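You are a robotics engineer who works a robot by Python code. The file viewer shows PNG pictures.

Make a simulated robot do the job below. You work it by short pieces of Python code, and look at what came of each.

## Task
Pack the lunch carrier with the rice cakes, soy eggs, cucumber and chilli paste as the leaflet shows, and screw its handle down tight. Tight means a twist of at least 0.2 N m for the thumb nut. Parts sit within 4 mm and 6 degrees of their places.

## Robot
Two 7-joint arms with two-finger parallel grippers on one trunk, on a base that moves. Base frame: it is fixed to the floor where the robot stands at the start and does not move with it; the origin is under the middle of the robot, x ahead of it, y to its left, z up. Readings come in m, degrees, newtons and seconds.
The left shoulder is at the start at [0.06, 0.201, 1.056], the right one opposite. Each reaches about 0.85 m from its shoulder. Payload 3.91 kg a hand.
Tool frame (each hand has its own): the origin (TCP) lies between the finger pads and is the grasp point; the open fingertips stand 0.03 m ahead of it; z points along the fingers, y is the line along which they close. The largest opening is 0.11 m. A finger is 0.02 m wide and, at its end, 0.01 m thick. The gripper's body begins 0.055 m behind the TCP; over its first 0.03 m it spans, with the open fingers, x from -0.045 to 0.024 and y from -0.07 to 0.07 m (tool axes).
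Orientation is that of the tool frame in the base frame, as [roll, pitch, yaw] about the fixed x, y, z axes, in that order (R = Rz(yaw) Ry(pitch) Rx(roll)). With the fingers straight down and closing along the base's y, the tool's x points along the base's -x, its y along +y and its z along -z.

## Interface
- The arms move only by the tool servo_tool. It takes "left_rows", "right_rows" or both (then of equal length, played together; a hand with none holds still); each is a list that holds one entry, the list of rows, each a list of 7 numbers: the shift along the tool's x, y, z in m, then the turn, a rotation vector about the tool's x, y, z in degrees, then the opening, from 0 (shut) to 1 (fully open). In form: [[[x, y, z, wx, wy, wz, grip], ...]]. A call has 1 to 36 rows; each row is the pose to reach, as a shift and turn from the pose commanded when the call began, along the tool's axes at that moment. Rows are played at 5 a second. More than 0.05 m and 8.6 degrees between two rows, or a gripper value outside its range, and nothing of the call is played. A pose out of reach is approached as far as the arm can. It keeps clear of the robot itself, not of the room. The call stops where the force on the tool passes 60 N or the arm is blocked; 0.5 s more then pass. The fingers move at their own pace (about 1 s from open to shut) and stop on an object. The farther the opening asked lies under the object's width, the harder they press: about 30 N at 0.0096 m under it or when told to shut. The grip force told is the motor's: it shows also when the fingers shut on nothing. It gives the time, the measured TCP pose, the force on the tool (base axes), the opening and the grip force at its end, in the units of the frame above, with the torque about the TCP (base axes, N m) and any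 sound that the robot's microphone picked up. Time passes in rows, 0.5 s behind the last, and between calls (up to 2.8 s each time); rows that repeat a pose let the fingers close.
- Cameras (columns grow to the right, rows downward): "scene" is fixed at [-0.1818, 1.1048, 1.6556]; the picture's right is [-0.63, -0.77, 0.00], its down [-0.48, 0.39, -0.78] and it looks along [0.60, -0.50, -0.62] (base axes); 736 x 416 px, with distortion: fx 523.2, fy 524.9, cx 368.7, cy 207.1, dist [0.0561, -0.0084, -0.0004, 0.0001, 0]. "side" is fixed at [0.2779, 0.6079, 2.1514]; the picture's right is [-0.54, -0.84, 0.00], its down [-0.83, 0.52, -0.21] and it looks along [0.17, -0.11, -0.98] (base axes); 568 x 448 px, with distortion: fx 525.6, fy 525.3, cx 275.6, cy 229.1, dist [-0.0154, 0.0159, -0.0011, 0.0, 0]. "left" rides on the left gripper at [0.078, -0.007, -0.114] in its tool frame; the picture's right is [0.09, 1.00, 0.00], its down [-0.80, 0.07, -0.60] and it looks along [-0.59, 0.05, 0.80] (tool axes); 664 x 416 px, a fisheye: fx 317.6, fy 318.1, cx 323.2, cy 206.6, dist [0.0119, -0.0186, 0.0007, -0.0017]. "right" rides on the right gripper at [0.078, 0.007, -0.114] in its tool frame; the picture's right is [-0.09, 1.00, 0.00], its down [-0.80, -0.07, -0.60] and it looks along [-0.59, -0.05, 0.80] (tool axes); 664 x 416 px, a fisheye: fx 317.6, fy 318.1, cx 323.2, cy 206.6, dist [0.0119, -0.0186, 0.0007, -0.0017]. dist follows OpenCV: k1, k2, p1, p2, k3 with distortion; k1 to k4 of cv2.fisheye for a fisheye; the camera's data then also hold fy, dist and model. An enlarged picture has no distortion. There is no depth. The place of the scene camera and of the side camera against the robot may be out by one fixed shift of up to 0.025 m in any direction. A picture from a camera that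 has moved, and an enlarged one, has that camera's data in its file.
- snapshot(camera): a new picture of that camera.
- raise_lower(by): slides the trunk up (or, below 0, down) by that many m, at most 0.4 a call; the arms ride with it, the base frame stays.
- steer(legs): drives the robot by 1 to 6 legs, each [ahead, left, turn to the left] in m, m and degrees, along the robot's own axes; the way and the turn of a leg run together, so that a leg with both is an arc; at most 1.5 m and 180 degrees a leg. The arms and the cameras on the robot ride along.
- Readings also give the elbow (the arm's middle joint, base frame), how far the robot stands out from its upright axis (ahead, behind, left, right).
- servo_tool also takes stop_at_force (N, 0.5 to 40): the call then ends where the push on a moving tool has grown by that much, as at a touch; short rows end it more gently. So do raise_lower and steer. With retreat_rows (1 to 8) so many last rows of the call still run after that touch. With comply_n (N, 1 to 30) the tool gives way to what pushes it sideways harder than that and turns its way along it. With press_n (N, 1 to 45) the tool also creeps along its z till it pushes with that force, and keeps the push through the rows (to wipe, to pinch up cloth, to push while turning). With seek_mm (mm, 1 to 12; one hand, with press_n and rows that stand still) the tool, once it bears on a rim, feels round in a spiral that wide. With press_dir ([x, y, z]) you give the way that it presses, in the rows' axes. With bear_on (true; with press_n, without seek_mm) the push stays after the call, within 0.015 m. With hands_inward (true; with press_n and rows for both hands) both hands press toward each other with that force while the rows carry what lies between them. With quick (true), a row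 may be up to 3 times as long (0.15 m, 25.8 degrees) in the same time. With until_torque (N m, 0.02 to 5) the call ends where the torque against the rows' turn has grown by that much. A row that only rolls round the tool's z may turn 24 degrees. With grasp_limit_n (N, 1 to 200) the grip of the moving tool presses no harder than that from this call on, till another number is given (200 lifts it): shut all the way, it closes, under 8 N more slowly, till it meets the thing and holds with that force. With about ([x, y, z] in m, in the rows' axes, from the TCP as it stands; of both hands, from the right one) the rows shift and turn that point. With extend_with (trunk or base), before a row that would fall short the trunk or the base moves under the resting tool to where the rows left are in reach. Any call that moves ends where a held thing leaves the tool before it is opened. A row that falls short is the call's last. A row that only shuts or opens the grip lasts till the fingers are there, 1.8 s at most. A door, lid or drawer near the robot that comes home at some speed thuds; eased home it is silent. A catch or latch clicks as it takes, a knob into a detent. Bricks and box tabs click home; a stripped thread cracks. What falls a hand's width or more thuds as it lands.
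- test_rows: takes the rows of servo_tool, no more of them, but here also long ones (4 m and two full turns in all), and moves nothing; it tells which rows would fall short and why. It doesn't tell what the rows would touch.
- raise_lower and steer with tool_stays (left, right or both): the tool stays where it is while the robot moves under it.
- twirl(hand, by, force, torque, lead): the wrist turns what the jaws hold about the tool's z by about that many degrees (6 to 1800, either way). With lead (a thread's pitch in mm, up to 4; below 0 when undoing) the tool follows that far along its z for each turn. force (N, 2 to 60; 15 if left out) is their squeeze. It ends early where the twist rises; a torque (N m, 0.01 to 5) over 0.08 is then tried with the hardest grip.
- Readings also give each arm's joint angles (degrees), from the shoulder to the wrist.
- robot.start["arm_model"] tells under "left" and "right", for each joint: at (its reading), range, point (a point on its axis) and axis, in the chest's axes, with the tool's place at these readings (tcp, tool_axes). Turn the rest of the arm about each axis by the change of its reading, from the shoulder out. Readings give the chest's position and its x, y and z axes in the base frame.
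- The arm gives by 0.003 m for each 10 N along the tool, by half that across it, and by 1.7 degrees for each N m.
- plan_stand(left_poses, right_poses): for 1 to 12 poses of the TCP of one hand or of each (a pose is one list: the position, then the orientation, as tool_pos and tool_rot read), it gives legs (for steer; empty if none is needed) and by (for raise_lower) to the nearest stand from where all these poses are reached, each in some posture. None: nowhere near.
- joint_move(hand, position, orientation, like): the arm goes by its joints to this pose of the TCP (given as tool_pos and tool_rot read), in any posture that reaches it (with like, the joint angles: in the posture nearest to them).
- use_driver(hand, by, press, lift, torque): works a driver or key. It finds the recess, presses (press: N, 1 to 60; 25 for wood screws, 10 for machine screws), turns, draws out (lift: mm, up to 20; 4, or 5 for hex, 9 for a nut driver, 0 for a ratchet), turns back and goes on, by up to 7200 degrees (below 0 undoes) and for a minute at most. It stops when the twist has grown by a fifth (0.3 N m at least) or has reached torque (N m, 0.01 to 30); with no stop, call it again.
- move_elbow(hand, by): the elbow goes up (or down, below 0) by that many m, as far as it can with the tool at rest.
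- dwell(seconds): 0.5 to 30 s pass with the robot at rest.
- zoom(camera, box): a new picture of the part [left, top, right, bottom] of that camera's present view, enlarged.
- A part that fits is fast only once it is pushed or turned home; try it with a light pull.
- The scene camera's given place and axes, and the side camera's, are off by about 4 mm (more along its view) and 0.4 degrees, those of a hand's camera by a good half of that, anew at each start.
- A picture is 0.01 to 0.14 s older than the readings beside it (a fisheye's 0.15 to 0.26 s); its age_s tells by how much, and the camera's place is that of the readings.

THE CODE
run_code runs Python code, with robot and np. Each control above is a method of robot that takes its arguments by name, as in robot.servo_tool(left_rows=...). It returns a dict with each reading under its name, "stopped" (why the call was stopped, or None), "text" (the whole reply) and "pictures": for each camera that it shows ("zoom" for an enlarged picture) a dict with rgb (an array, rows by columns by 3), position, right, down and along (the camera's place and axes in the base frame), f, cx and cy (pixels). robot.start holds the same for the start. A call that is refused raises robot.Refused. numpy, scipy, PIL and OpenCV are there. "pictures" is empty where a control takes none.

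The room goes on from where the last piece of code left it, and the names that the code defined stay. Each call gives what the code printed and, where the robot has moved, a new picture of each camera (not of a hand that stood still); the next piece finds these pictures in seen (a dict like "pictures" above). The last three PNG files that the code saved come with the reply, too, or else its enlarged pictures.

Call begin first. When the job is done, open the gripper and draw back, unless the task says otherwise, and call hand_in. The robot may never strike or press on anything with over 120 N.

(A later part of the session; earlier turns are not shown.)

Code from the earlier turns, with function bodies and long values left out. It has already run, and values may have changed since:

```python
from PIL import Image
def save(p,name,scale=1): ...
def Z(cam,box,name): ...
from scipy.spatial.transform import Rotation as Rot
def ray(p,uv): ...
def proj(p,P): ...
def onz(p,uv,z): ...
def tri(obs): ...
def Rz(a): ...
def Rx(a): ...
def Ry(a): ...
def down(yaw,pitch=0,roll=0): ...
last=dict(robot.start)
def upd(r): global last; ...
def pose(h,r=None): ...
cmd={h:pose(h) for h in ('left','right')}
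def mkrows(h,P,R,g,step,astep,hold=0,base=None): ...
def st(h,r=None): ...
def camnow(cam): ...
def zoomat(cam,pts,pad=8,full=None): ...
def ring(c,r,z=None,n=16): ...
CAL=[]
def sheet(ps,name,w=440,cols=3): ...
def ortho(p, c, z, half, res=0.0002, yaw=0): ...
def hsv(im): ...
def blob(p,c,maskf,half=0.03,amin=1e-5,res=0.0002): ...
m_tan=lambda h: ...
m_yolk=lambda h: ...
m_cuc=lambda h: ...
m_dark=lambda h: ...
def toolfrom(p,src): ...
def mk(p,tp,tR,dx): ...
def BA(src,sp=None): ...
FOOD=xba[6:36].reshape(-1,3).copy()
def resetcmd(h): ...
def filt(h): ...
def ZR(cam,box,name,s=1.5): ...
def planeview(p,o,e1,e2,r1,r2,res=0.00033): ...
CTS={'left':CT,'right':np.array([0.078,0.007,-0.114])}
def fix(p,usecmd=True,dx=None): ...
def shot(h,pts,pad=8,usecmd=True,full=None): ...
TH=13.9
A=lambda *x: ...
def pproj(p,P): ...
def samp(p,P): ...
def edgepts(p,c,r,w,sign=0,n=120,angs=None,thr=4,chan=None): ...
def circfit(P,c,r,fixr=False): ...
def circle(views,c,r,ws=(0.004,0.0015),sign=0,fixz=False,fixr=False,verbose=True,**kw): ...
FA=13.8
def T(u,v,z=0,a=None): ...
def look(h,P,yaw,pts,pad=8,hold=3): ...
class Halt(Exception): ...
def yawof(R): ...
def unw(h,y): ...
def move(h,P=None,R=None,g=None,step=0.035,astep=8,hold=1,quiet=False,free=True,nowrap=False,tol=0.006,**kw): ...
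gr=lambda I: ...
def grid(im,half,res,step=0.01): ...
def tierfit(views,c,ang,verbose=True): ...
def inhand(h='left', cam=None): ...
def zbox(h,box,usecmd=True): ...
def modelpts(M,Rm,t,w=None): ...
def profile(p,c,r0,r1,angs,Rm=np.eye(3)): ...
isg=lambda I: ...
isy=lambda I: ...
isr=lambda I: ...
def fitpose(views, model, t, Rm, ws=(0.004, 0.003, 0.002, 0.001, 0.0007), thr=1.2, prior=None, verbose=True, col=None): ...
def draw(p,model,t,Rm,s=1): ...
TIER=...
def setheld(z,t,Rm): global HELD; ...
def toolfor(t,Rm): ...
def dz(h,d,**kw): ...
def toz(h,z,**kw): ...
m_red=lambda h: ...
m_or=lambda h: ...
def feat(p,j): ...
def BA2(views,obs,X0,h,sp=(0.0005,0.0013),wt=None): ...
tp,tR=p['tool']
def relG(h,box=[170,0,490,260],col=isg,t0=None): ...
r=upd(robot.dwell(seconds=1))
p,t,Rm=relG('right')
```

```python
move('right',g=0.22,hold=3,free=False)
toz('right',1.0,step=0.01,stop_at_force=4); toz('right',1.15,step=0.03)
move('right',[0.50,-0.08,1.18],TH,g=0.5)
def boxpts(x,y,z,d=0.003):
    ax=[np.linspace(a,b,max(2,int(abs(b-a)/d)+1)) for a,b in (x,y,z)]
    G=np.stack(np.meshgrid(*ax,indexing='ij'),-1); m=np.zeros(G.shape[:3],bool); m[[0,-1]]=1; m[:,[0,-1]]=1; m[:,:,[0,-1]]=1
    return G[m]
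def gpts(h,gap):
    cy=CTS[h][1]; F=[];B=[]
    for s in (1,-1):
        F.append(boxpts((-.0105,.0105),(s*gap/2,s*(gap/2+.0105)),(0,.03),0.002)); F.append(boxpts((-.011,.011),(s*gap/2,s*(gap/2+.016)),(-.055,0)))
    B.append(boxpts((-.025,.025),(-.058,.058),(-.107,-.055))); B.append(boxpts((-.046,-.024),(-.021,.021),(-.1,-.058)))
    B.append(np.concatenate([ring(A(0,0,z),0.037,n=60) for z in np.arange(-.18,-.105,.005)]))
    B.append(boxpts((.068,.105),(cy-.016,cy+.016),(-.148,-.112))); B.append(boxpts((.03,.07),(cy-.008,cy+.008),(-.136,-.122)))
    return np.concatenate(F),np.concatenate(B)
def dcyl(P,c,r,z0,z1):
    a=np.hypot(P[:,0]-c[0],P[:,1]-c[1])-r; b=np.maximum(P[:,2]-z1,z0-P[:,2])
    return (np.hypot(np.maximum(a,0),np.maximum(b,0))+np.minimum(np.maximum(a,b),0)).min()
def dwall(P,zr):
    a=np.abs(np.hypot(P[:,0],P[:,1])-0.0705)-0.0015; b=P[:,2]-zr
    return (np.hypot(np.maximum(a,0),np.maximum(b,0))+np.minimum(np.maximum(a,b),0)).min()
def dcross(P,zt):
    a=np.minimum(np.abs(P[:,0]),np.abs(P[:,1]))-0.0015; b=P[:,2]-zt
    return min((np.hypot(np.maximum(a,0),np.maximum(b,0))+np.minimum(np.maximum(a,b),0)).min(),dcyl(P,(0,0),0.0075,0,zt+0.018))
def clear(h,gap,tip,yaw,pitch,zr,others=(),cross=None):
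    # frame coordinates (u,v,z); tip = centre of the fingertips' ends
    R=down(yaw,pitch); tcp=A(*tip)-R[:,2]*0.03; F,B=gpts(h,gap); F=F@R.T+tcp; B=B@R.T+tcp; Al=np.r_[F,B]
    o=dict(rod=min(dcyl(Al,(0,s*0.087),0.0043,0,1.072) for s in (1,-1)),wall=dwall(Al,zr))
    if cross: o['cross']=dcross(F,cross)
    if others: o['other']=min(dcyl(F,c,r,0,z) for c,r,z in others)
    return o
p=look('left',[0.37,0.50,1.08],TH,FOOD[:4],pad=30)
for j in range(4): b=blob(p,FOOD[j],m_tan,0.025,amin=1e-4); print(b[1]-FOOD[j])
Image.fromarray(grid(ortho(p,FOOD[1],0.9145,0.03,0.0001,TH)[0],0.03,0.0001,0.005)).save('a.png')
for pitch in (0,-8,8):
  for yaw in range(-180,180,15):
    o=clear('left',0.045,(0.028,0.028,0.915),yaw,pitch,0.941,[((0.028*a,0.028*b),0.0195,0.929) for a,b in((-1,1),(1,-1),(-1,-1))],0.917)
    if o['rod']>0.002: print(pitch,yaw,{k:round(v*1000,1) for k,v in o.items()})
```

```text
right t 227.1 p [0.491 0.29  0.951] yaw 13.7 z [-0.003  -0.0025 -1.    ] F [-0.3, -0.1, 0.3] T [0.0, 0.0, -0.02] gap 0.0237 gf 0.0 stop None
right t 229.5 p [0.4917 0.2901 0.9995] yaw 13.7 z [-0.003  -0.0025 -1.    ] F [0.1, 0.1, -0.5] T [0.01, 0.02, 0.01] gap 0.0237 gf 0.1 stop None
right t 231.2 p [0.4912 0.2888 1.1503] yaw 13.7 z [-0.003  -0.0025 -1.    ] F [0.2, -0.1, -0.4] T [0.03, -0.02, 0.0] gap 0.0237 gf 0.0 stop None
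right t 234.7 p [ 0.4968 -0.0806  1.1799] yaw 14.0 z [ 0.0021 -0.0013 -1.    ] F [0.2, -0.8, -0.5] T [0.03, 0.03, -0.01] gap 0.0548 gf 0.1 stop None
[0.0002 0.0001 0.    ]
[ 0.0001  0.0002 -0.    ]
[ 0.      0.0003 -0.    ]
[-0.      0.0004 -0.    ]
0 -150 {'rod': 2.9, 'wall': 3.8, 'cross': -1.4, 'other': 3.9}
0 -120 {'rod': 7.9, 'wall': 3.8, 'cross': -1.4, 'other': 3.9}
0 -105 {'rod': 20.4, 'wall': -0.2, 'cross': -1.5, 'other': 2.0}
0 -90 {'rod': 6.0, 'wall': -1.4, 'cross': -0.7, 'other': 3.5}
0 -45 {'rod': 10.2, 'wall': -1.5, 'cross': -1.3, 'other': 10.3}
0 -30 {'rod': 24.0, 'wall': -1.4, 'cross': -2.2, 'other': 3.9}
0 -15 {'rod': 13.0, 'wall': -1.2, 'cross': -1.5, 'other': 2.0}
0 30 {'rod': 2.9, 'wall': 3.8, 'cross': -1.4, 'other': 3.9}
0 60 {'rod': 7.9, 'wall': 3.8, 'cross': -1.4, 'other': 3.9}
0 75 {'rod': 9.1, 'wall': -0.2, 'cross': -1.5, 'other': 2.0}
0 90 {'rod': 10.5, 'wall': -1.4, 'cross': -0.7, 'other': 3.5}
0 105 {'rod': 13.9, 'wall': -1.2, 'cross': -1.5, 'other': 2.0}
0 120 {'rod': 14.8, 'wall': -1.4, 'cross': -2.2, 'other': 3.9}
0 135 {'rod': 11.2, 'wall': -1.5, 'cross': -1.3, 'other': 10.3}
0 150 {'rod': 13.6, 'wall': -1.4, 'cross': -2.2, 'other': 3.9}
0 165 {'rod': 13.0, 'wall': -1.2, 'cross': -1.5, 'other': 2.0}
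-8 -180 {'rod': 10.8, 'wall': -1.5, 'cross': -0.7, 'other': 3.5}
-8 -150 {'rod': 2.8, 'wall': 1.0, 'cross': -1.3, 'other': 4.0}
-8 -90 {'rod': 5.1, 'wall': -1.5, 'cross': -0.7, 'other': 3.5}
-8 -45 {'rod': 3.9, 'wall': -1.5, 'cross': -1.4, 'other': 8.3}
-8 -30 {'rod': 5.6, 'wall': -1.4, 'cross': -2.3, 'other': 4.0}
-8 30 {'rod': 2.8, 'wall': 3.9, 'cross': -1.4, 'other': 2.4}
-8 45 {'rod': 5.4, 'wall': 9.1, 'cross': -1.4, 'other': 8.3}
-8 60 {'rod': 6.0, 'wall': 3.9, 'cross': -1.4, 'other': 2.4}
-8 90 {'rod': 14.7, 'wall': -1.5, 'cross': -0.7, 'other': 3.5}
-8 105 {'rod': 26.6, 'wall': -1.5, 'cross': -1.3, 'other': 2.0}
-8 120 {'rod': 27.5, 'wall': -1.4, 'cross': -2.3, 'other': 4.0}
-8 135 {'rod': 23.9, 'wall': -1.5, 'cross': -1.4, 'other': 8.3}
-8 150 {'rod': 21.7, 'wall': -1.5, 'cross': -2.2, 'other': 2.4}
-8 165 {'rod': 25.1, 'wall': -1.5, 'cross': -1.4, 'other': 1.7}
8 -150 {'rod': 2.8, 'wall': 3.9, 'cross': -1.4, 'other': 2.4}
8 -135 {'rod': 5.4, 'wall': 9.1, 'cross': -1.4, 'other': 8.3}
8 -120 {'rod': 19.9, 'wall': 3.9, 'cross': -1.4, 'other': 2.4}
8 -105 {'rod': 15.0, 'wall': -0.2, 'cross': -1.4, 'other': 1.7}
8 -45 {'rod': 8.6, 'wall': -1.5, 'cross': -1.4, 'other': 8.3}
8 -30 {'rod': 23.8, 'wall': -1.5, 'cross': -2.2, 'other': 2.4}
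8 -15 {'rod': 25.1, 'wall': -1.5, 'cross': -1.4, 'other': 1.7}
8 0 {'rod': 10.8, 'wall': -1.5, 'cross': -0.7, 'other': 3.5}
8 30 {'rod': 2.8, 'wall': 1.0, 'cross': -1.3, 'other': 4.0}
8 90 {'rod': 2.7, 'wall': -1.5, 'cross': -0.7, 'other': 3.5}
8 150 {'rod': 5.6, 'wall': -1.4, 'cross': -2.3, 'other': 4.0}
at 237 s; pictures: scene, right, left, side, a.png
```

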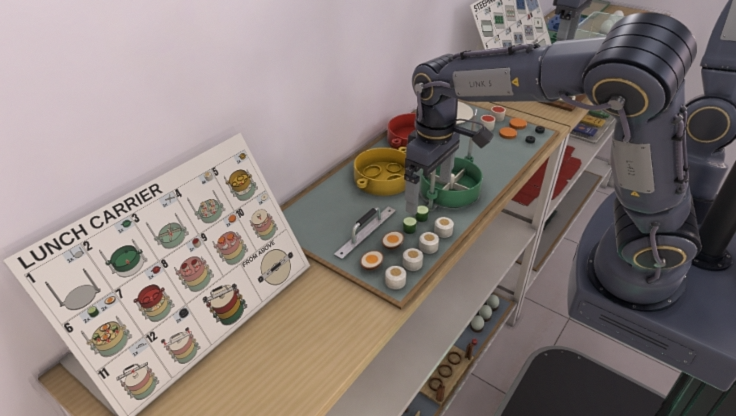

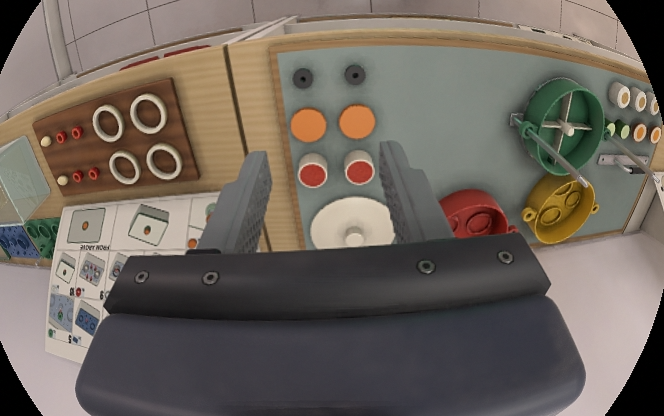

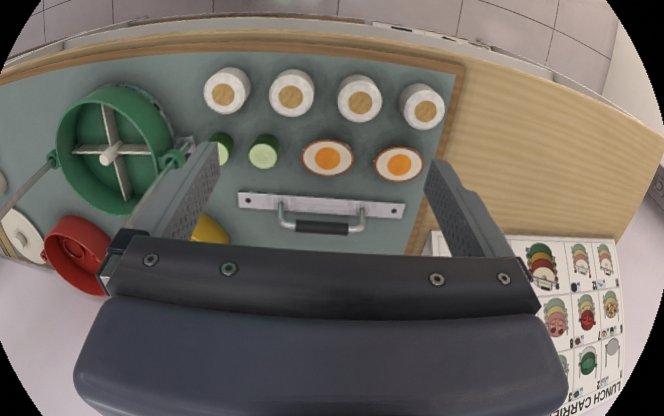

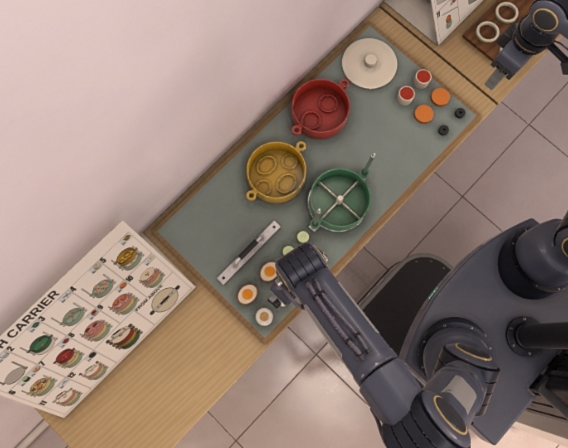

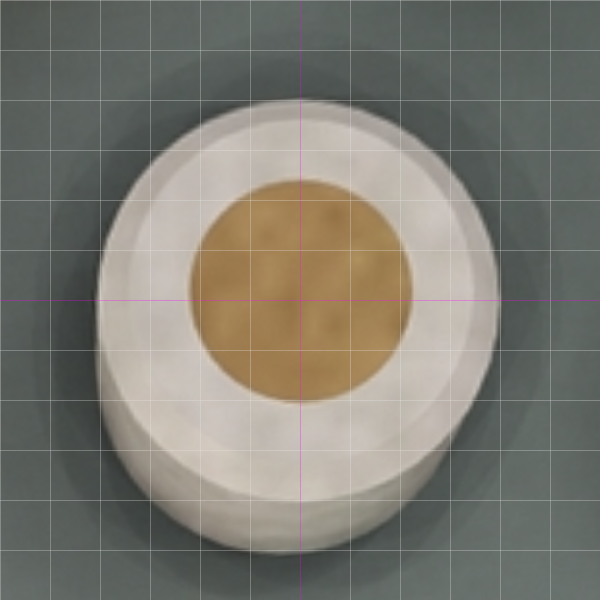

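```python
Q={(1,1):-120,(1,-1):120,(-1,1):-60,(-1,-1):60}
for (a,b),yaw in Q.items():
  for dy in (0,-3):
    y=yaw+dy*a*b
    o=clear('left',0.046,(0.028*a,0.028*b,0.9185),y,6,0.941,[((0.028*i,0.028*j),0.02,0.929) for i,j in Q if (i,j)!=(a,b)],0.917); print(a,b,y,{k:round(v*1000,1) for k,v in o.items()})
def tcpfor(tip,R): return np.array(tip,float)-R[:,2]*0.03
def pick(h,X,ztip,R,gopen,force,find,hover=0.075,width=None):
    P=tcpfor([X[0],X[1],ztip],R)
    move(h,[P[0],P[1],max(cmd[h][0][2],P[2]+hover)],R,g=gopen/0.11,quiet=True)
    move(h,P+[0,0,hover],R,step=0.025,hold=2,quiet=True); upd(robot.dwell(seconds=0.6))
    p=shot(h,ring(X,0.04),pad=5); X2=find(p,X); d=X2-X; print('found',X2,'shift mm',(d*1000).round(1))
    if np.linalg.norm(d[:2])>0.004: save(p,'a.png'); raise Halt('part moved')
    P=tcpfor([X2[0],X2[1],ztip],R)
    move(h,P+[0,0,0.03],R,step=0.015,quiet=True)
    r=move(h,P,R,step=0.004,hold=2,stop_at_force=4,quiet=True)
    if r['stopped']: raise Halt('touched')
    move(h,g=0.0,hold=8,free=False,grasp_limit_n=force,quiet=True)
    if last[h+'_grasp_force']<0.5*force: move(h,g=0.0,hold=8,free=False,quiet=True)
    st(h); z0=cmd[h][0][2]
    dz(h,0.03,step=0.008,hold=2); upd(robot.dwell(seconds=0.6))
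    return X2,z0
findrice=lambda p,X:blob(p,X,m_tan,0.025,amin=1e-4)[1]
def heldcentre(h,find,X,z0,rad=0.035):
    # centre of the held part's top, in the tool frame; its height is known from the pick
    p=shot(h,ring(A(X[0],X[1],X[2]+cmd[h][0][2]-z0),rad),pad=5); tp,tR=p['tool']
    c=find(p,A(X[0],X[1],X[2]+tp[2]-z0)); return tR.T@(c-tp),p
X,z0=pick('left',FOOD[0],0.9075,down(TH,6),0.052,7,findrice)
hc,p=heldcentre('left',findrice,X,z0); print(hc); save(p,'a.png')
```

```text
1 1 -120 {'rod': 16.9, 'wall': 3.5, 'cross': 0.4, 'other': 2.2}
1 1 -123 {'rod': 14.0, 'wall': 4.5, 'cross': 0.4, 'other': 3.1}
1 -1 120 {'rod': 16.9, 'wall': 3.5, 'cross': 0.4, 'other': 2.2}
1 -1 123 {'rod': 14.0, 'wall': 4.5, 'cross': 0.4, 'other': 3.1}
-1 1 -60 {'rod': 16.9, 'wall': 3.5, 'cross': 0.4, 'other': 2.2}
-1 1 -57 {'rod': 14.0, 'wall': 4.5, 'cross': 0.4, 'other': 3.1}
-1 -1 60 {'rod': 16.9, 'wall': 3.5, 'cross': 0.4, 'other': 2.2}
-1 -1 57 {'rod': 14.0, 'wall': 4.5, 'cross': 0.4, 'other': 3.1}
found [0.3942 0.4107 0.9169] shift mm [-1.2 -0.1  0. ]
left t 246.8 p [0.3965 0.4135 0.937 ] yaw 13.8 z [-0.1036 -0.0237 -0.9943] F [-0.3, 1.0, -0.8] T [-0.03, 0.01, 0.01] gap 0.0394 gf 6.7 stop None
left t 248.1 p [0.3959 0.4118 0.9662] yaw 13.8 z [-0.1032 -0.0253 -0.9943] F [-0.1, -0.6, -1.0] T [0.04, -0.01, 0.04] gap 0.0394 gf 7.0 stop None
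[ 0.0002 -0.      0.0205]
at 249 s; pictures: scene, left, side, a.png
```

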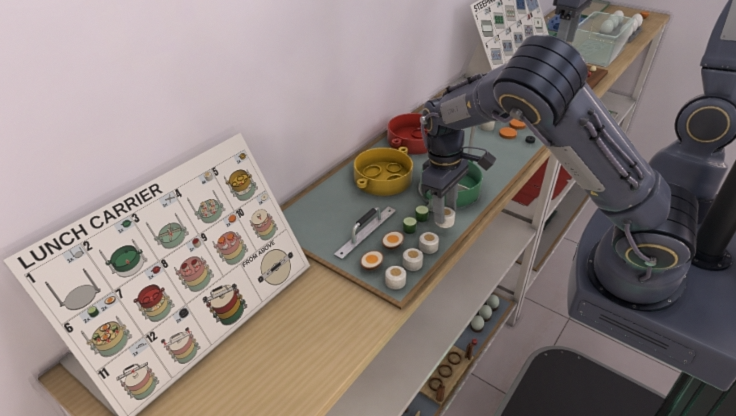

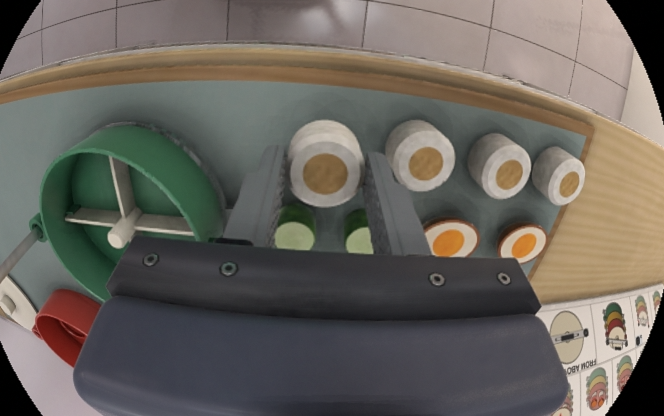

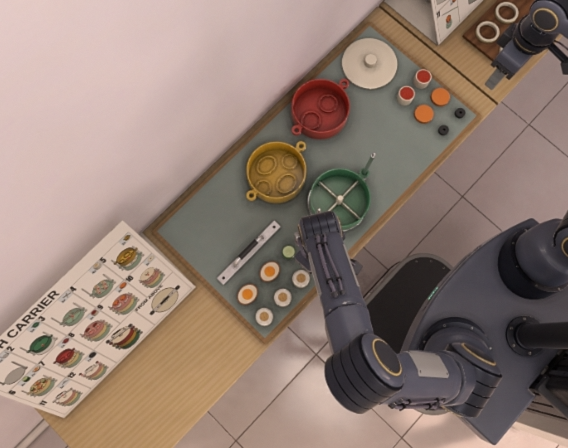

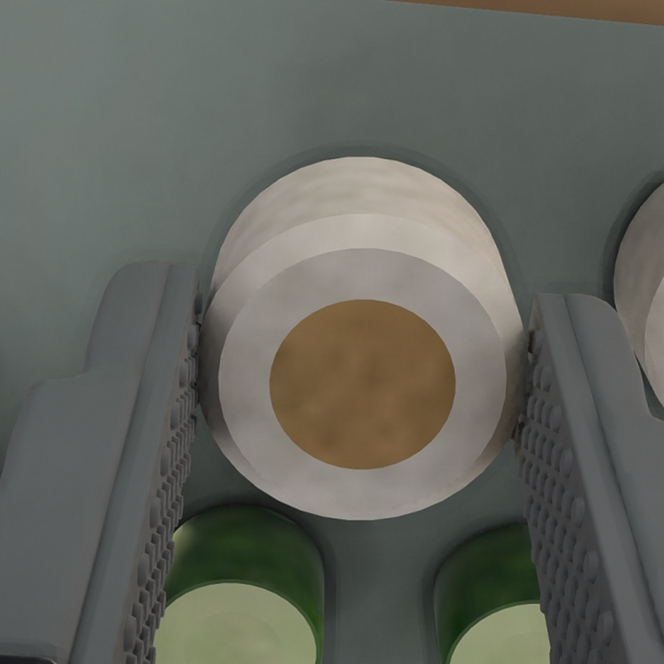

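```python
Q={(1,1):-123,(1,-1):123,(-1,1):-57,(-1,-1):57}
tG=A(0.4905,0.2898,0.9412)
def tiernow(h,t0,col,ang=None):
    p=shot(h,np.r_[ring(t0,0.1),ring(t0,0.075,t0[2]-0.045)],pad=2,usecmd=True)
    t,Rm=fitpose([p],TIER,t0,Rz(FA if ang is None else ang),col=col,prior=(A(0.01,0.01,0.001),A(0.02,0.02,1.)))
    return p,t,Rot.from_matrix(Rm).as_euler('xyz',degrees=True)[2]
def hoverat(h,t0,col,uv,R,hc,ztop,above,zsafe=1.145):
    # carry the held part (its top centre hc in the tool frame) over the place uv of a tier and correct by sight
    tgt=t0+T(uv[0],uv[1],0,FA); P=A(tgt[0],tgt[1],ztop)-R@hc
    if cmd[h][0][2]<zsafe-0.002: toz(h,zsafe,step=0.025,quiet=True)
    move(h,[P[0],P[1],zsafe],R,step=0.025,astep=7,hold=2,quiet=True)
    r=move(h,P+[0,0,above+0.03],R,step=0.005,stop_at_force=4,quiet=True)
    if r['stopped']: raise Halt('touched')
    r=move(h,P+[0,0,above],R,step=0.004,stop_at_force=3,hold=2,quiet=True)
    if r['stopped']: raise Halt('touched')
    return correct(h,t0,col,uv,hc)
def correct(h,t0,col,uv,hc,n=2,tol=0.0006):
    for i in range(n+1):
        upd(robot.dwell(seconds=0.6)); p,t,a=tiernow(h,t0,col); tp,tR=p['tool']
        d=t+T(uv[0],uv[1],0,a)-(tp+tR@hc); d[2]=0; print('  error mm',(d*1000).round(2))
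        if np.linalg.norm(d)>0.006: save(p,'a.png'); raise Halt('tier off')
        if np.linalg.norm(d)<tol or i==n: break
        move(h,cmd[h][0]+d,hold=2,quiet=True,free=False)
    return p
uv=(-0.028,0.028); R=down(FA+Q[(-1,1)],6)
p=hoverat('left',tG,isg,uv,R,hc,0.9285,0.035); st('left'); save(p,'a.png')
```

```text
pose [0.4904 0.2907 0.9416] rpy [-0.   -0.   16.27] inl 110 / 249 rms 0.131
  error mm [-0.74 -1.54  0.  ]
pose [0.4905 0.2895 0.9417] rpy [-0.   -0.   16.02] inl 118 / 249 rms 0.122
  error mm [-0.45  0.2   0.  ]
left t 263.1 p [0.4572 0.307  0.9836] yaw -43.5 z [-0.0782  0.067  -0.9947] F [0.7, -1.0, 0.0] T [0.01, 0.01, -0.04] gap 0.0394 gf 7.4 stop None
at 263 s; pictures: scene, left, side, a.png
```

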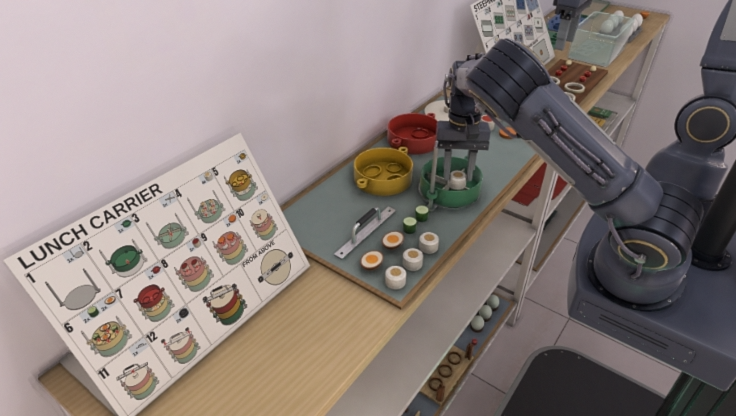

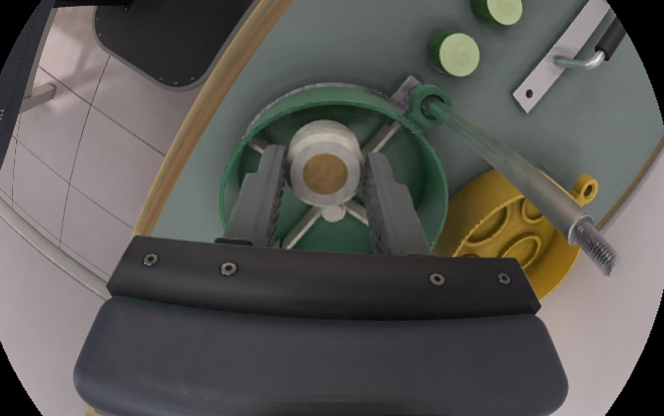

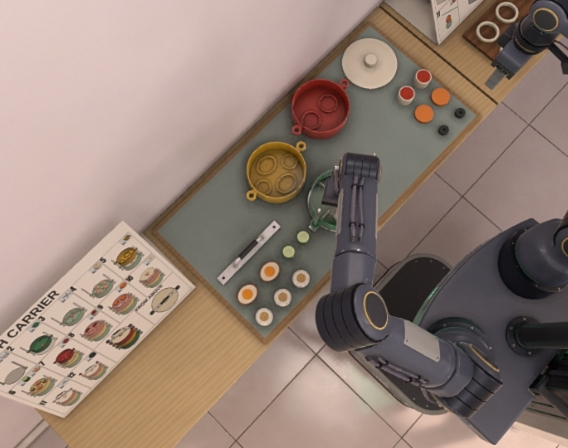

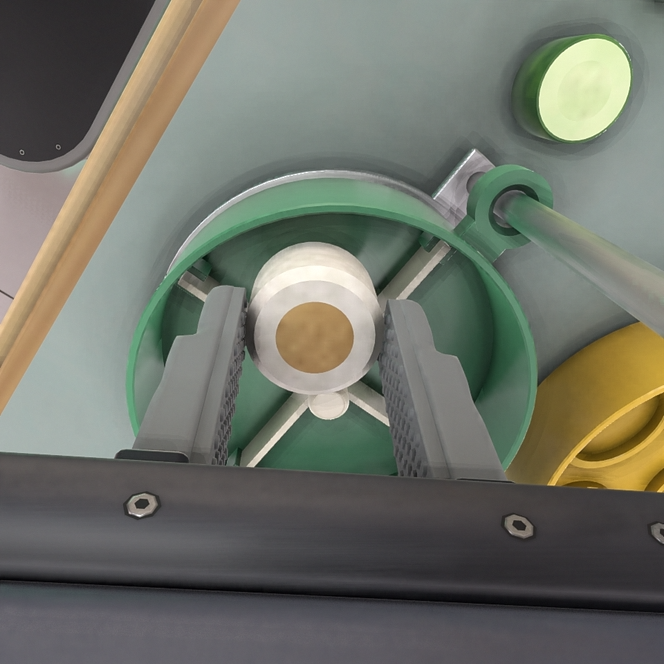

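```python
def tiernow(h,t0,col,ang=None):
    p=shot(h,np.r_[ring(t0,0.1),ring(t0,0.075,t0[2]-0.045)],pad=2,usecmd=True); ang=FA if ang is None else ang
    t,Rm=fitpose([p],TIER[:2],t0,Rz(ang),col=col,prior=(A(0.01,0.01,0.001),A(0.02,0.02,0.02)))
    return p,t,ang
def setdown(h,depth,gopen,thr=2.0,zup=1.145,slow=0.006):
    z=cmd[h][0][2]-depth
    r=toz(h,z+slow,step=0.003,stop_at_force=thr+0.5,quiet=True,free=False)
    if r['stopped']: raise Halt('touched early')
    r=toz(h,z-0.003,step=0.0007,stop_at_force=thr,quiet=True,free=False)
    print('  down to %.4f (expected %.4f)'%(pose(h)[0][2],z),'stopped' if r['stopped'] else 'NO TOUCH'); return r
def release(h,gopen,zup=1.145,lift=0.04):
    move(h,g=gopen/0.11,hold=4,free=False,quiet=True); st(h)
    r=dz(h,lift,step=0.004,stop_at_force=3,quiet=True)
    if r['stopped']: raise Halt('touched on the way up')
    toz(h,zup,step=0.015,quiet=True)
p=correct('left',tG,isg,uv,hc)
setdown('left',0.035,0.046)
save(zbox('left',[200,60,460,260]),'a.png')
```

```text
pose [0.4905 0.2896 0.9415] rpy [ 0.   -0.01 13.8 ] inl 97 / 186 rms 0.127
  error mm [0.33 1.61 0.  ]
pose [0.4899 0.2898 0.9417] rpy [ 0.  -0.  13.8] inl 91 / 185 rms 0.135
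  error mm [0.44 0.05 0.  ]
left t 270.2 p [0.4571 0.3084 0.9483] yaw -43.5 z [-0.0782  0.067  -0.9947] F [0.0, -1.0, -1.3] T [-0.01, 0.0, 0.02] gap 0.0394 gf 7.3 stop stopped in row 11 (left hand): the force on the tool changed by as much as was asked; the commanded pose now lies on the row's line, as far along as the tool got
  down to 0.9483 (expected 0.9490) stopped
at 270 s; pictures: scene, left, side, a.png
```

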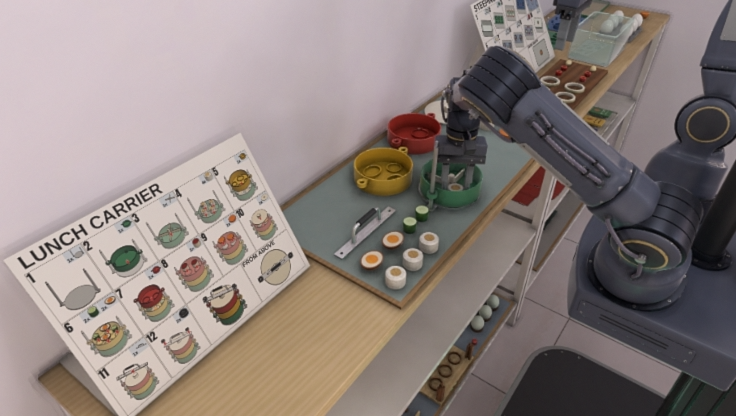

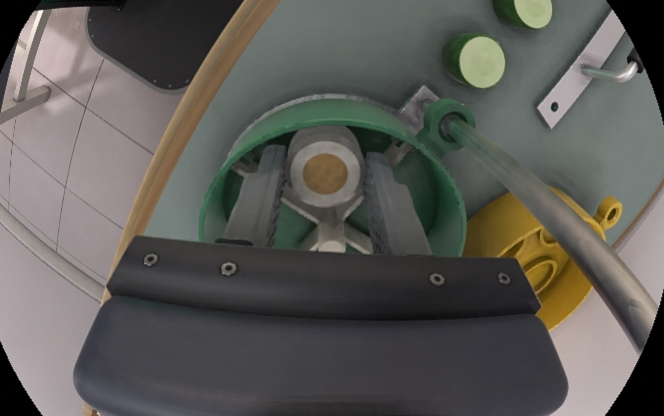

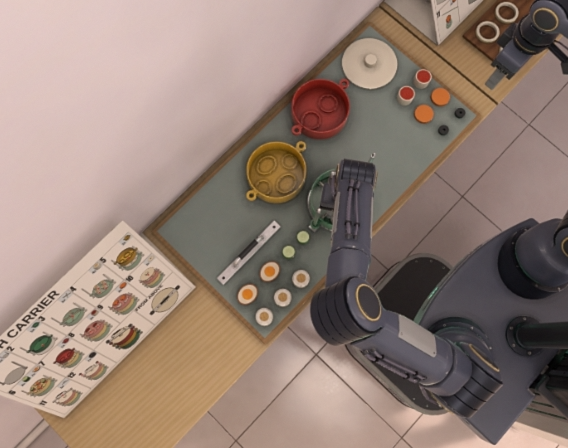

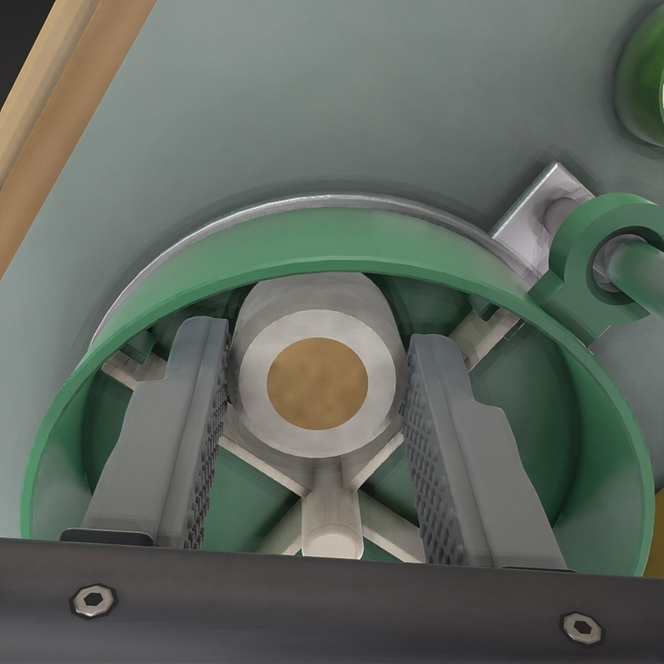

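```python
release('left',0.046)
def checkrice(qs):
    upd(robot.dwell(seconds=0.6)); p,t,a=tiernow('left',tG,isg)
    for q in qs:
        X=t+T(0.028*q[0],0.028*q[1],0,FA); X[2]=t[2]-0.0128
        b=blob(p,X,m_tan,0.025,amin=2.5e-4)
        print(q,None if b is None else ((Rz(-FA)@(b[1]-t)*1000).round(1),round(b[2]*1000,2)))
    return p
save(checkrice([(-1,1)]),'a.png')
def dorice(j,q):
    global hc
    X,z0=pick('left',FOOD[j],0.9075,down(TH,6),0.052,7,findrice)
    assert 0.036<last['left_finger_gap']<0.042
    hc,p=heldcentre('left',findrice,X,z0); print(hc)
    p=hoverat('left',tG,isg,(0.028*q[0],0.028*q[1]),down(FA+Q[q],6),hc,0.9285,0.035); print(last['left_joint angles'])
    r=setdown('left',0.035,0.046); save(zbox('left',[200,60,460,260]),'b.png'); return r
dorice(1,(1,1))
```

```text
left t 271.5 p [0.4571 0.3086 0.9483] yaw -43.5 z [-0.077   0.0682 -0.9947] F [0.1, -0.1, -0.3] T [-0.01, -0.02, 0.02] gap 0.0464 gf 0.2 stop None
pose [0.4905 0.2903 0.9417] rpy [-0.   0.  13.8] inl 196 / 302 rms 0.118
(-1, 1) (array([-28.3,  29.7, -12.8]), 10.91)
found [0.3808 0.4708 0.9171] shift mm [ 0.5 -0.5 -0. ]
left t 288.1 p [0.3848 0.4718 0.9378] yaw 14.1 z [-0.1039 -0.0225 -0.9943] F [0.2, 0.6, -0.6] T [-0.01, -0.04, -0.01] gap 0.0391 gf 6.7 stop None
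left t 289.4 p [0.3851 0.4713 0.9675] yaw 14.1 z [-0.1039 -0.0225 -0.9943] F [-0.1, -0.1, -1.4] T [0.01, -0.02, -0.01] gap 0.0391 gf 6.6 stop None
[ 0.0017 -0.0001  0.0206]
pose [0.4907 0.2904 0.9412] rpy [ 0.   0.  13.8] inl 94 / 178 rms 0.128
  error mm [0.19 0.87 0.  ]
pose [0.4901 0.291  0.9413] rpy [-0.   0.  13.8] inl 82 / 168 rms 0.128
  error mm [-1.4   0.19  0.  ]
pose [0.4899 0.2908 0.941 ] rpy [-0.  -0.  13.8] inl 83 / 181 rms 0.120
  error mm [-0.27 -0.18  0.  ]
[6.2, 53.3, 42.5, 86.2, -60.5, 74.5, -67.2]
left t 312.7 p [0.5085 0.3204 0.9491] yaw -109.0 z [ 0.0319  0.1033 -0.9941] F [0.2, 0.5, 0.1] T [0.03, 0.01, 0.0] gap 0.0391 gf 7.0 stop stopped in row 11 (left hand): the force on the tool changed by as much as was asked; the commanded pose now lies on the row's line, as far along as the tool got
  down to 0.9491 (expected 0.9488) stopped
at 313 s; pictures: scene, left, side, a.png, b.png
```

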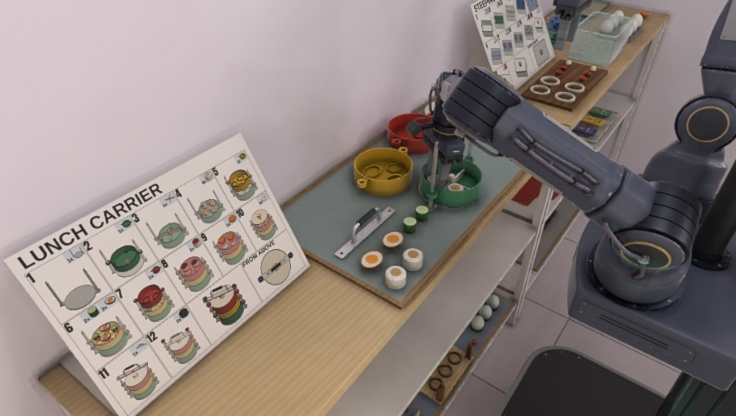

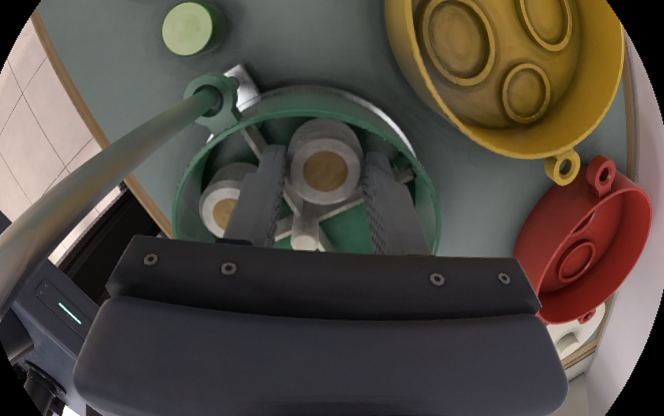

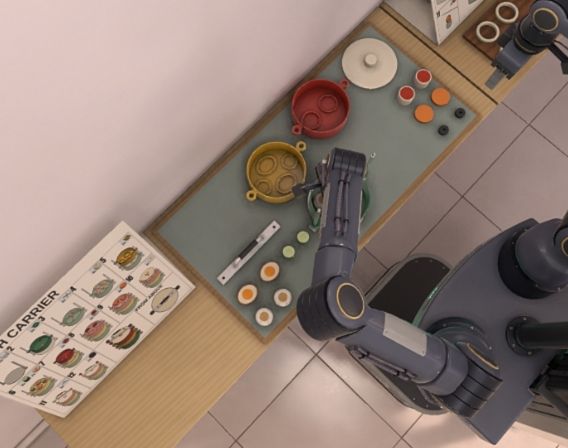

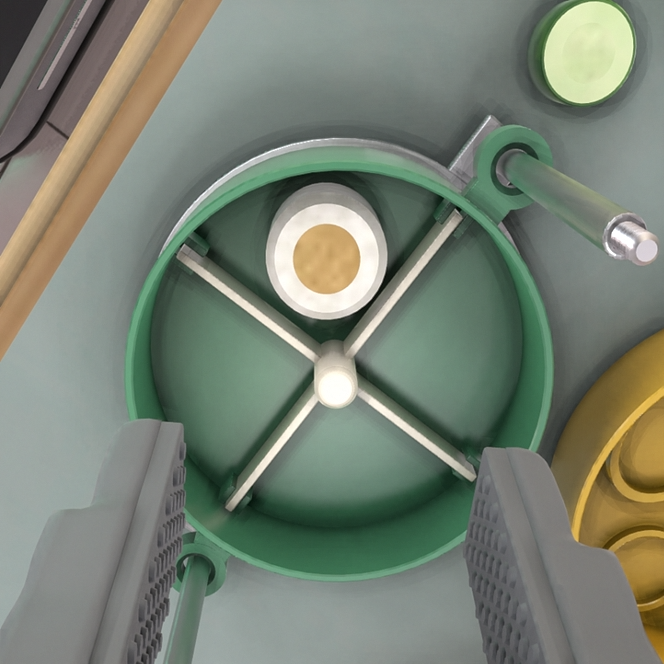

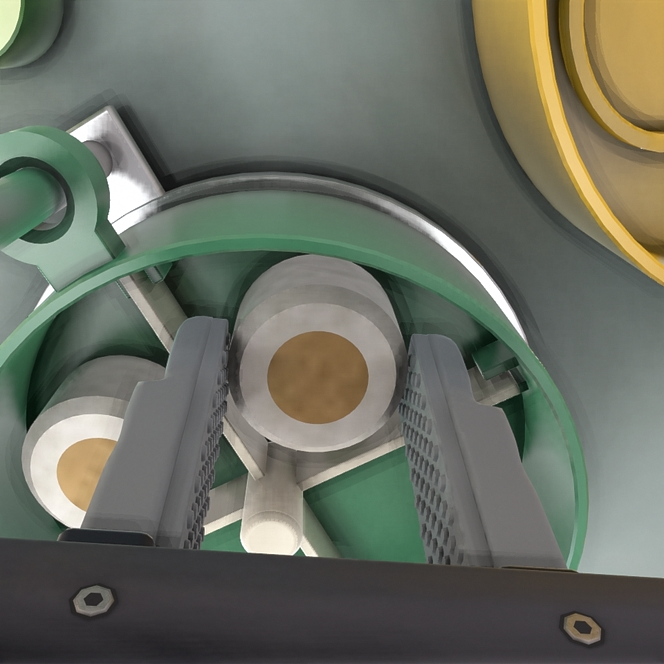

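```python
print(last['left_elbow'])
release('left',0.046)
save(checkrice([(-1,1),(1,1)]),'a.png')
dorice(2,(1,-1))
```

```text
[0.284, 0.492, 1.2725]
left t 314.2 p [0.5088 0.3209 0.9493] yaw -109.0 z [ 0.0319  0.1033 -0.9941] F [-0.2, 1.1, -0.5] T [0.01, 0.05, -0.01] gap 0.0462 gf 0.0 stop None
pose [0.4907 0.2904 0.9411] rpy [-0.  -0.  13.8] inl 180 / 345 rms 0.115
(-1, 1) (array([-28.8,  29.7, -12.8]), 10.87)
(1, 1) (array([ 27.6,  29.5, -12.8]), 10.9)
found [0.3646 0.5308 0.9172] shift mm [-0.7 -0.8 -0. ]
left t 333.0 p [0.3674 0.5331 0.9338] yaw 14.2 z [-0.1017 -0.0311 -0.9943] F [0.3, -0.7, 1.8] T [-0.04, -0.05, 0.04] gap 0.0393 gf 6.4 stop None
left t 334.3 p [0.3683 0.5325 0.9654] yaw 14.2 z [-0.1017 -0.0311 -0.9943] F [-0.2, 0.3, -0.5] T [-0.01, -0.01, 0.01] gap 0.0393 gf 5.9 stop None
[ 0.0006 -0.0001  0.0198]
pose [0.4908 0.2898 0.9415] rpy [-0.  -0.  13.8] inl 94 / 189 rms 0.128
  error mm [ 0.61 -0.13  0.  ]
pose [0.4899 0.2894 0.9418] rpy [-0.01  0.01 13.8 ] inl 106 / 187 rms 0.124
  error mm [-0.06 -0.93  0.  ]
pose [0.4899 0.2896 0.9412] rpy [-0.  -0.  13.8] inl 90 / 191 rms 0.131
  error mm [ 0.19 -0.17  0.  ]
[-16.7, 46.9, 7.7, 84.8, -25.9, 54.2, 160.6]
left t 358.7 p [0.5228 0.2718 0.9481] yaw 136.6 z [ 0.0722 -0.0707 -0.9949] F [0.6, 0.3, 0.0] T [0.01, -0.01, 0.01] gap 0.0393 gf 6.3 stop stopped in row 13 (left hand): the force on the tool changed by as much as was asked; the commanded pose now lies on the row's line, as far along as the tool got
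  down to 0.9481 (expected 0.9481) stopped
at 359 s; pictures: scene, left, side, a.png, b.png
```

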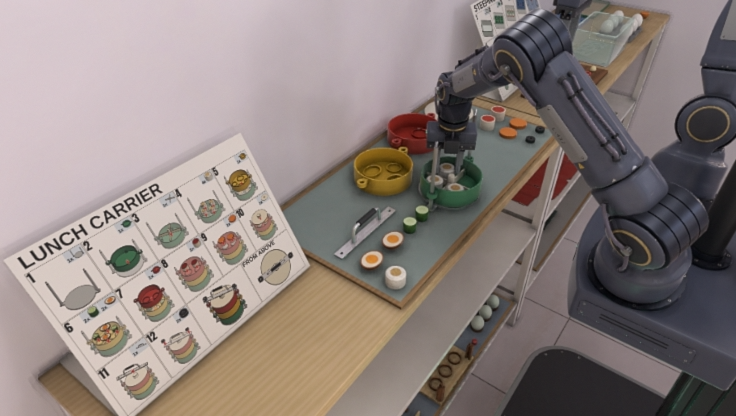

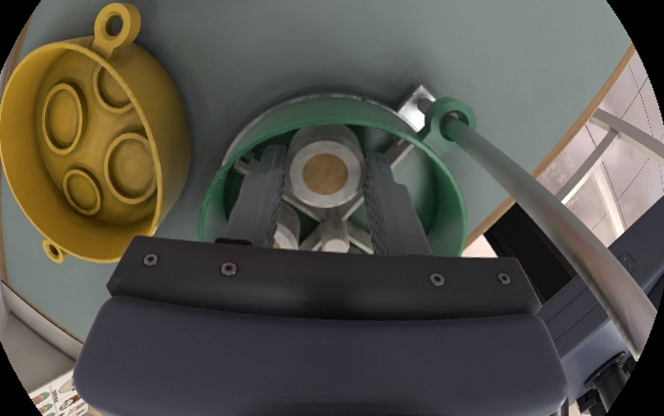

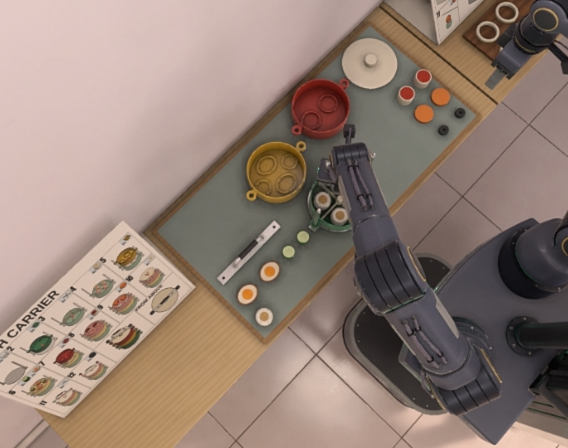

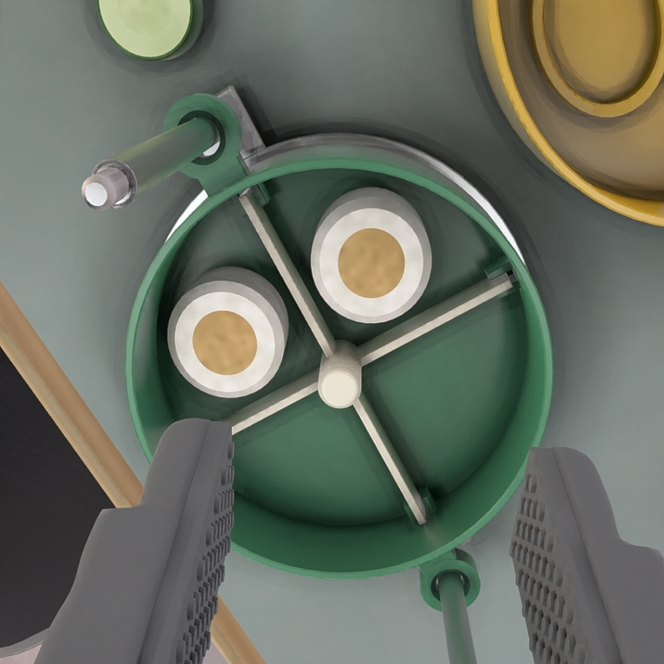

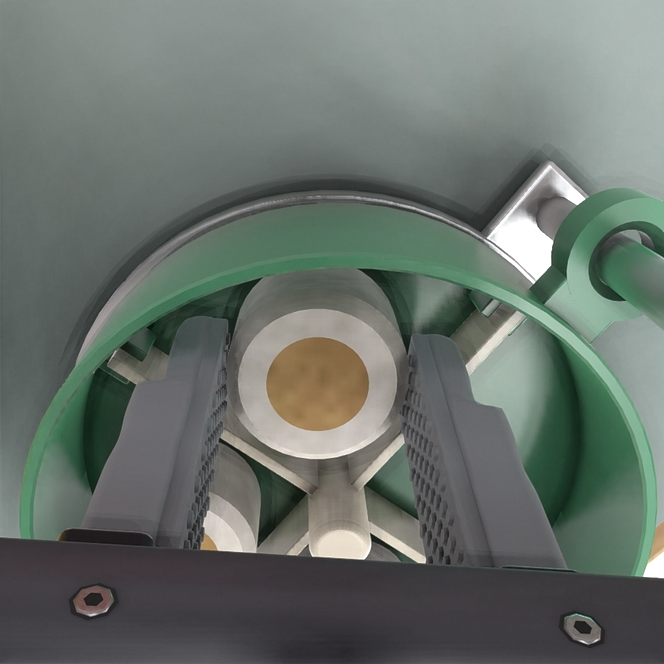

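```python
release('left',0.046)
save(checkrice([(-1,1),(1,1),(1,-1)]),'a.png')
dorice(3,(-1,-1))
```

```text
left t 360.0 p [0.5229 0.2718 0.9481] yaw 136.6 z [ 0.0698 -0.0708 -0.995 ] F [0.3, 0.0, 1.1] T [0.01, 0.0, -0.02] gap 0.0461 gf 0.1 stop None
pose [0.4909 0.2895 0.9412] rpy [-0.  -0.  13.8] inl 167 / 314 rms 0.116
(-1, 1) (array([-28.7,  30.3, -12.8]), 10.87)
(1, 1) (array([ 27.6,  30.1, -12.8]), 10.88)
(1, -1) (array([ 28.1, -29.3, -12.8]), 10.88)
found [0.3507 0.5924 0.9173] shift mm [ 0.4  0.3 -0. ]
!! off by [-0.0014  0.0005 -0.0053]
left t 378.8 p [0.352  0.5933 0.932 ] yaw 14.1 z [-0.1039 -0.0297 -0.9941] F [-0.1, -0.1, -0.2] T [-0.02, -0.01, 0.01] gap 0.0395 gf 6.0 stop None
left t 380.2 p [0.352  0.5918 0.9666] yaw 14.1 z [-0.1043 -0.028  -0.9941] F [0.1, 0.5, 0.2] T [0.01, 0.04, -0.04] gap 0.0395 gf 5.7 stop None
[-0.0021  0.      0.0199]
pose [0.4904 0.2895 0.9409] rpy [ 0.   -0.01 13.8 ] inl 83 / 160 rms 0.133
  error mm [ 0.39 -0.63  0.  ]
pose [0.4911 0.2893 0.9409] rpy [ 0.   -0.01 13.8 ] inl 80 / 157 rms 0.130
  error mm [ 0.67 -0.17  0.  ]
pose [0.491  0.2899 0.9411] rpy [-0.   -0.01 13.8 ] inl 83 / 158 rms 0.124
  error mm [-0.34  0.11  0.  ]
[-11.4, 44.6, 17.3, 92.4, -29.1, 57.5, 101.0]
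left t 403.5 p [0.4725 0.2559 0.9478] yaw 70.6 z [-0.0298 -0.1003 -0.9945] F [0.7, -0.6, -0.3] T [0.0, -0.02, 0.0] gap 0.0395 gf 5.7 stop stopped in row 11 (left hand): the force on the tool changed by as much as was asked; the commanded pose now lies on the row's line, as far along as the tool got
  down to 0.9478 (expected 0.9485) stopped
at 403 s; pictures: scene, left, side, a.png, b.png
```

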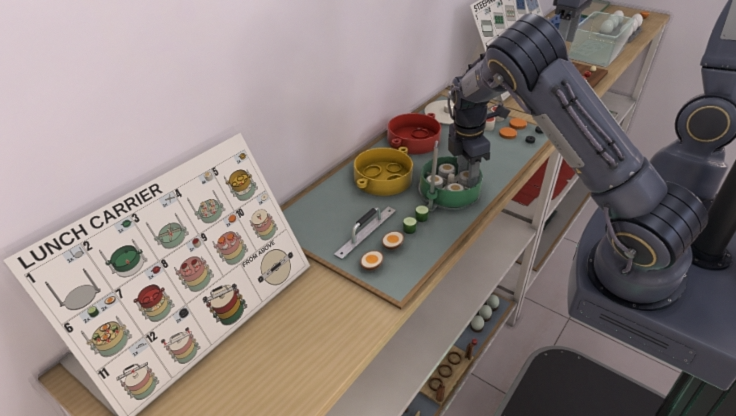

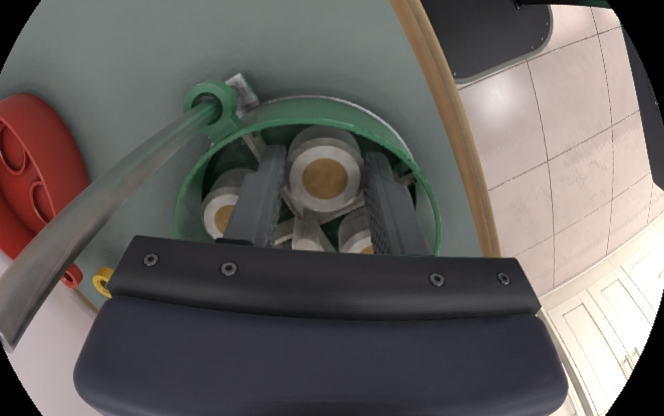

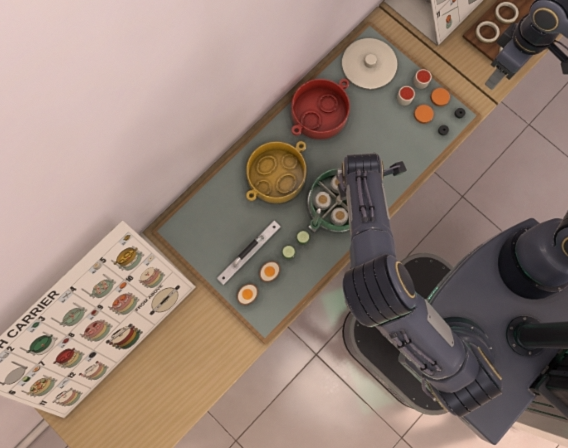

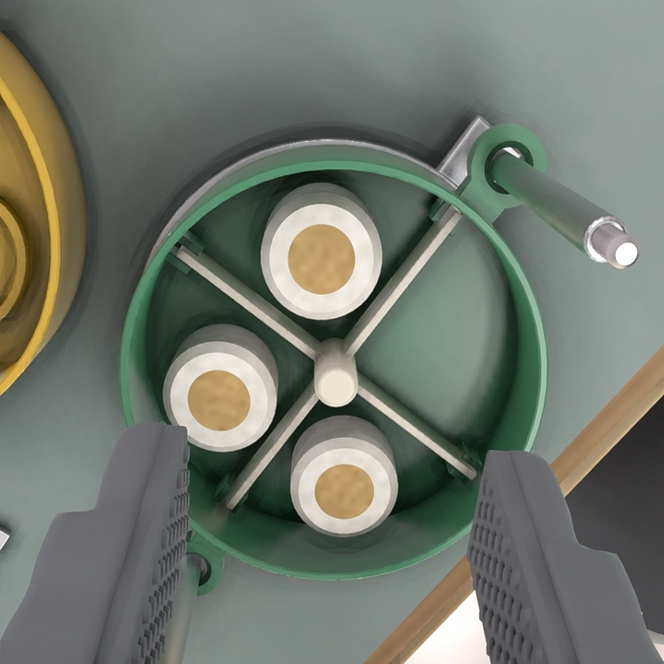

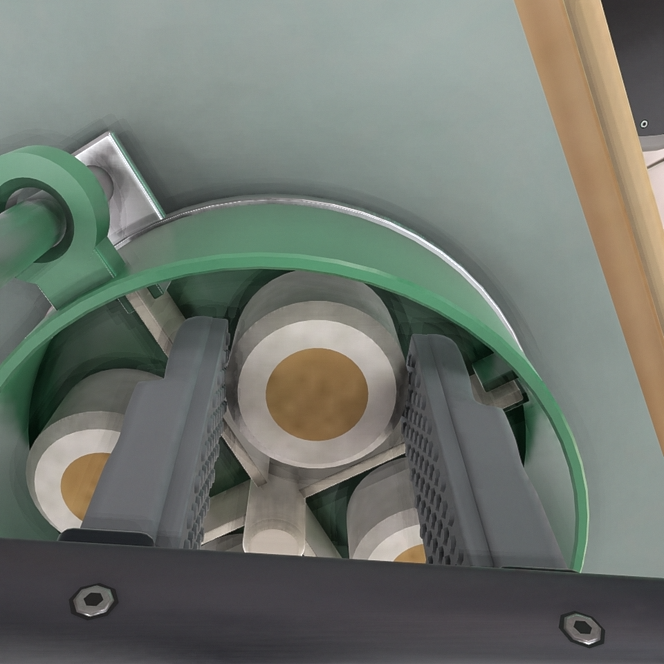

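```python
def disc3d(p,X,mask,r,half=0.025):
    X=np.array(X,float)
    for i in range(2):
        b=blob(p,X,mask,half,amin=1.5e-4,res=0.0001); o=p['position']; X=o+(b[1]-o)*(r/b[2])
    return X
upd(robot.dwell(seconds=0.6)); p,t,a=tiernow('left',tG,isg)
pz=zbox('left',[270,120,380,230]); X=pz['tool'][0]+pz['tool'][1]@hc
b=blob(pz,X,m_tan,0.025,amin=1.5e-4,res=0.0001); print(b[1],b[2])
for r_ in (0.011,0.0109): X3=disc3d(pz,X,m_tan,r_); print(X3,Rz(-FA)@(X3-t)*1000,pz['tool'][1].T@(X3-pz['tool'][0]))
circle([pz],X,0.011,ws=(0.001,0.0005),fixz=True)
for v in CAL[:2]:
    v2=dict(v); circle([fix(v)],FOOD[1],0.011,ws=(0.002,0.0007),fixz=True)
```

```text
pose [0.4917 0.2895 0.9403] rpy [-0.  -0.  13.8] inl 60 / 142 rms 0.152
[0.4723 0.2564 0.9268] 0.011334454996327698
[0.4718 0.2545 0.931 ] [-27.6568 -29.2556  -9.2811] [ 0.0002 -0.0002  0.016 ]
[0.4717 0.2539 0.9322] [-27.9209 -29.7881  -8.0365] [ 0.0009 -0.0003  0.0148]
circle [0.4722 0.2564 0.9268] r 0.0113 inl 120 / 120
circle [0.3799 0.4713 0.9171] r 0.0110 inl 120 / 120
circle [0.3807 0.4711 0.9171] r 0.0109 inl 120 / 120
at 404 s; pictures: scene, side, 598_zoom.png, 599_zoom.png
```

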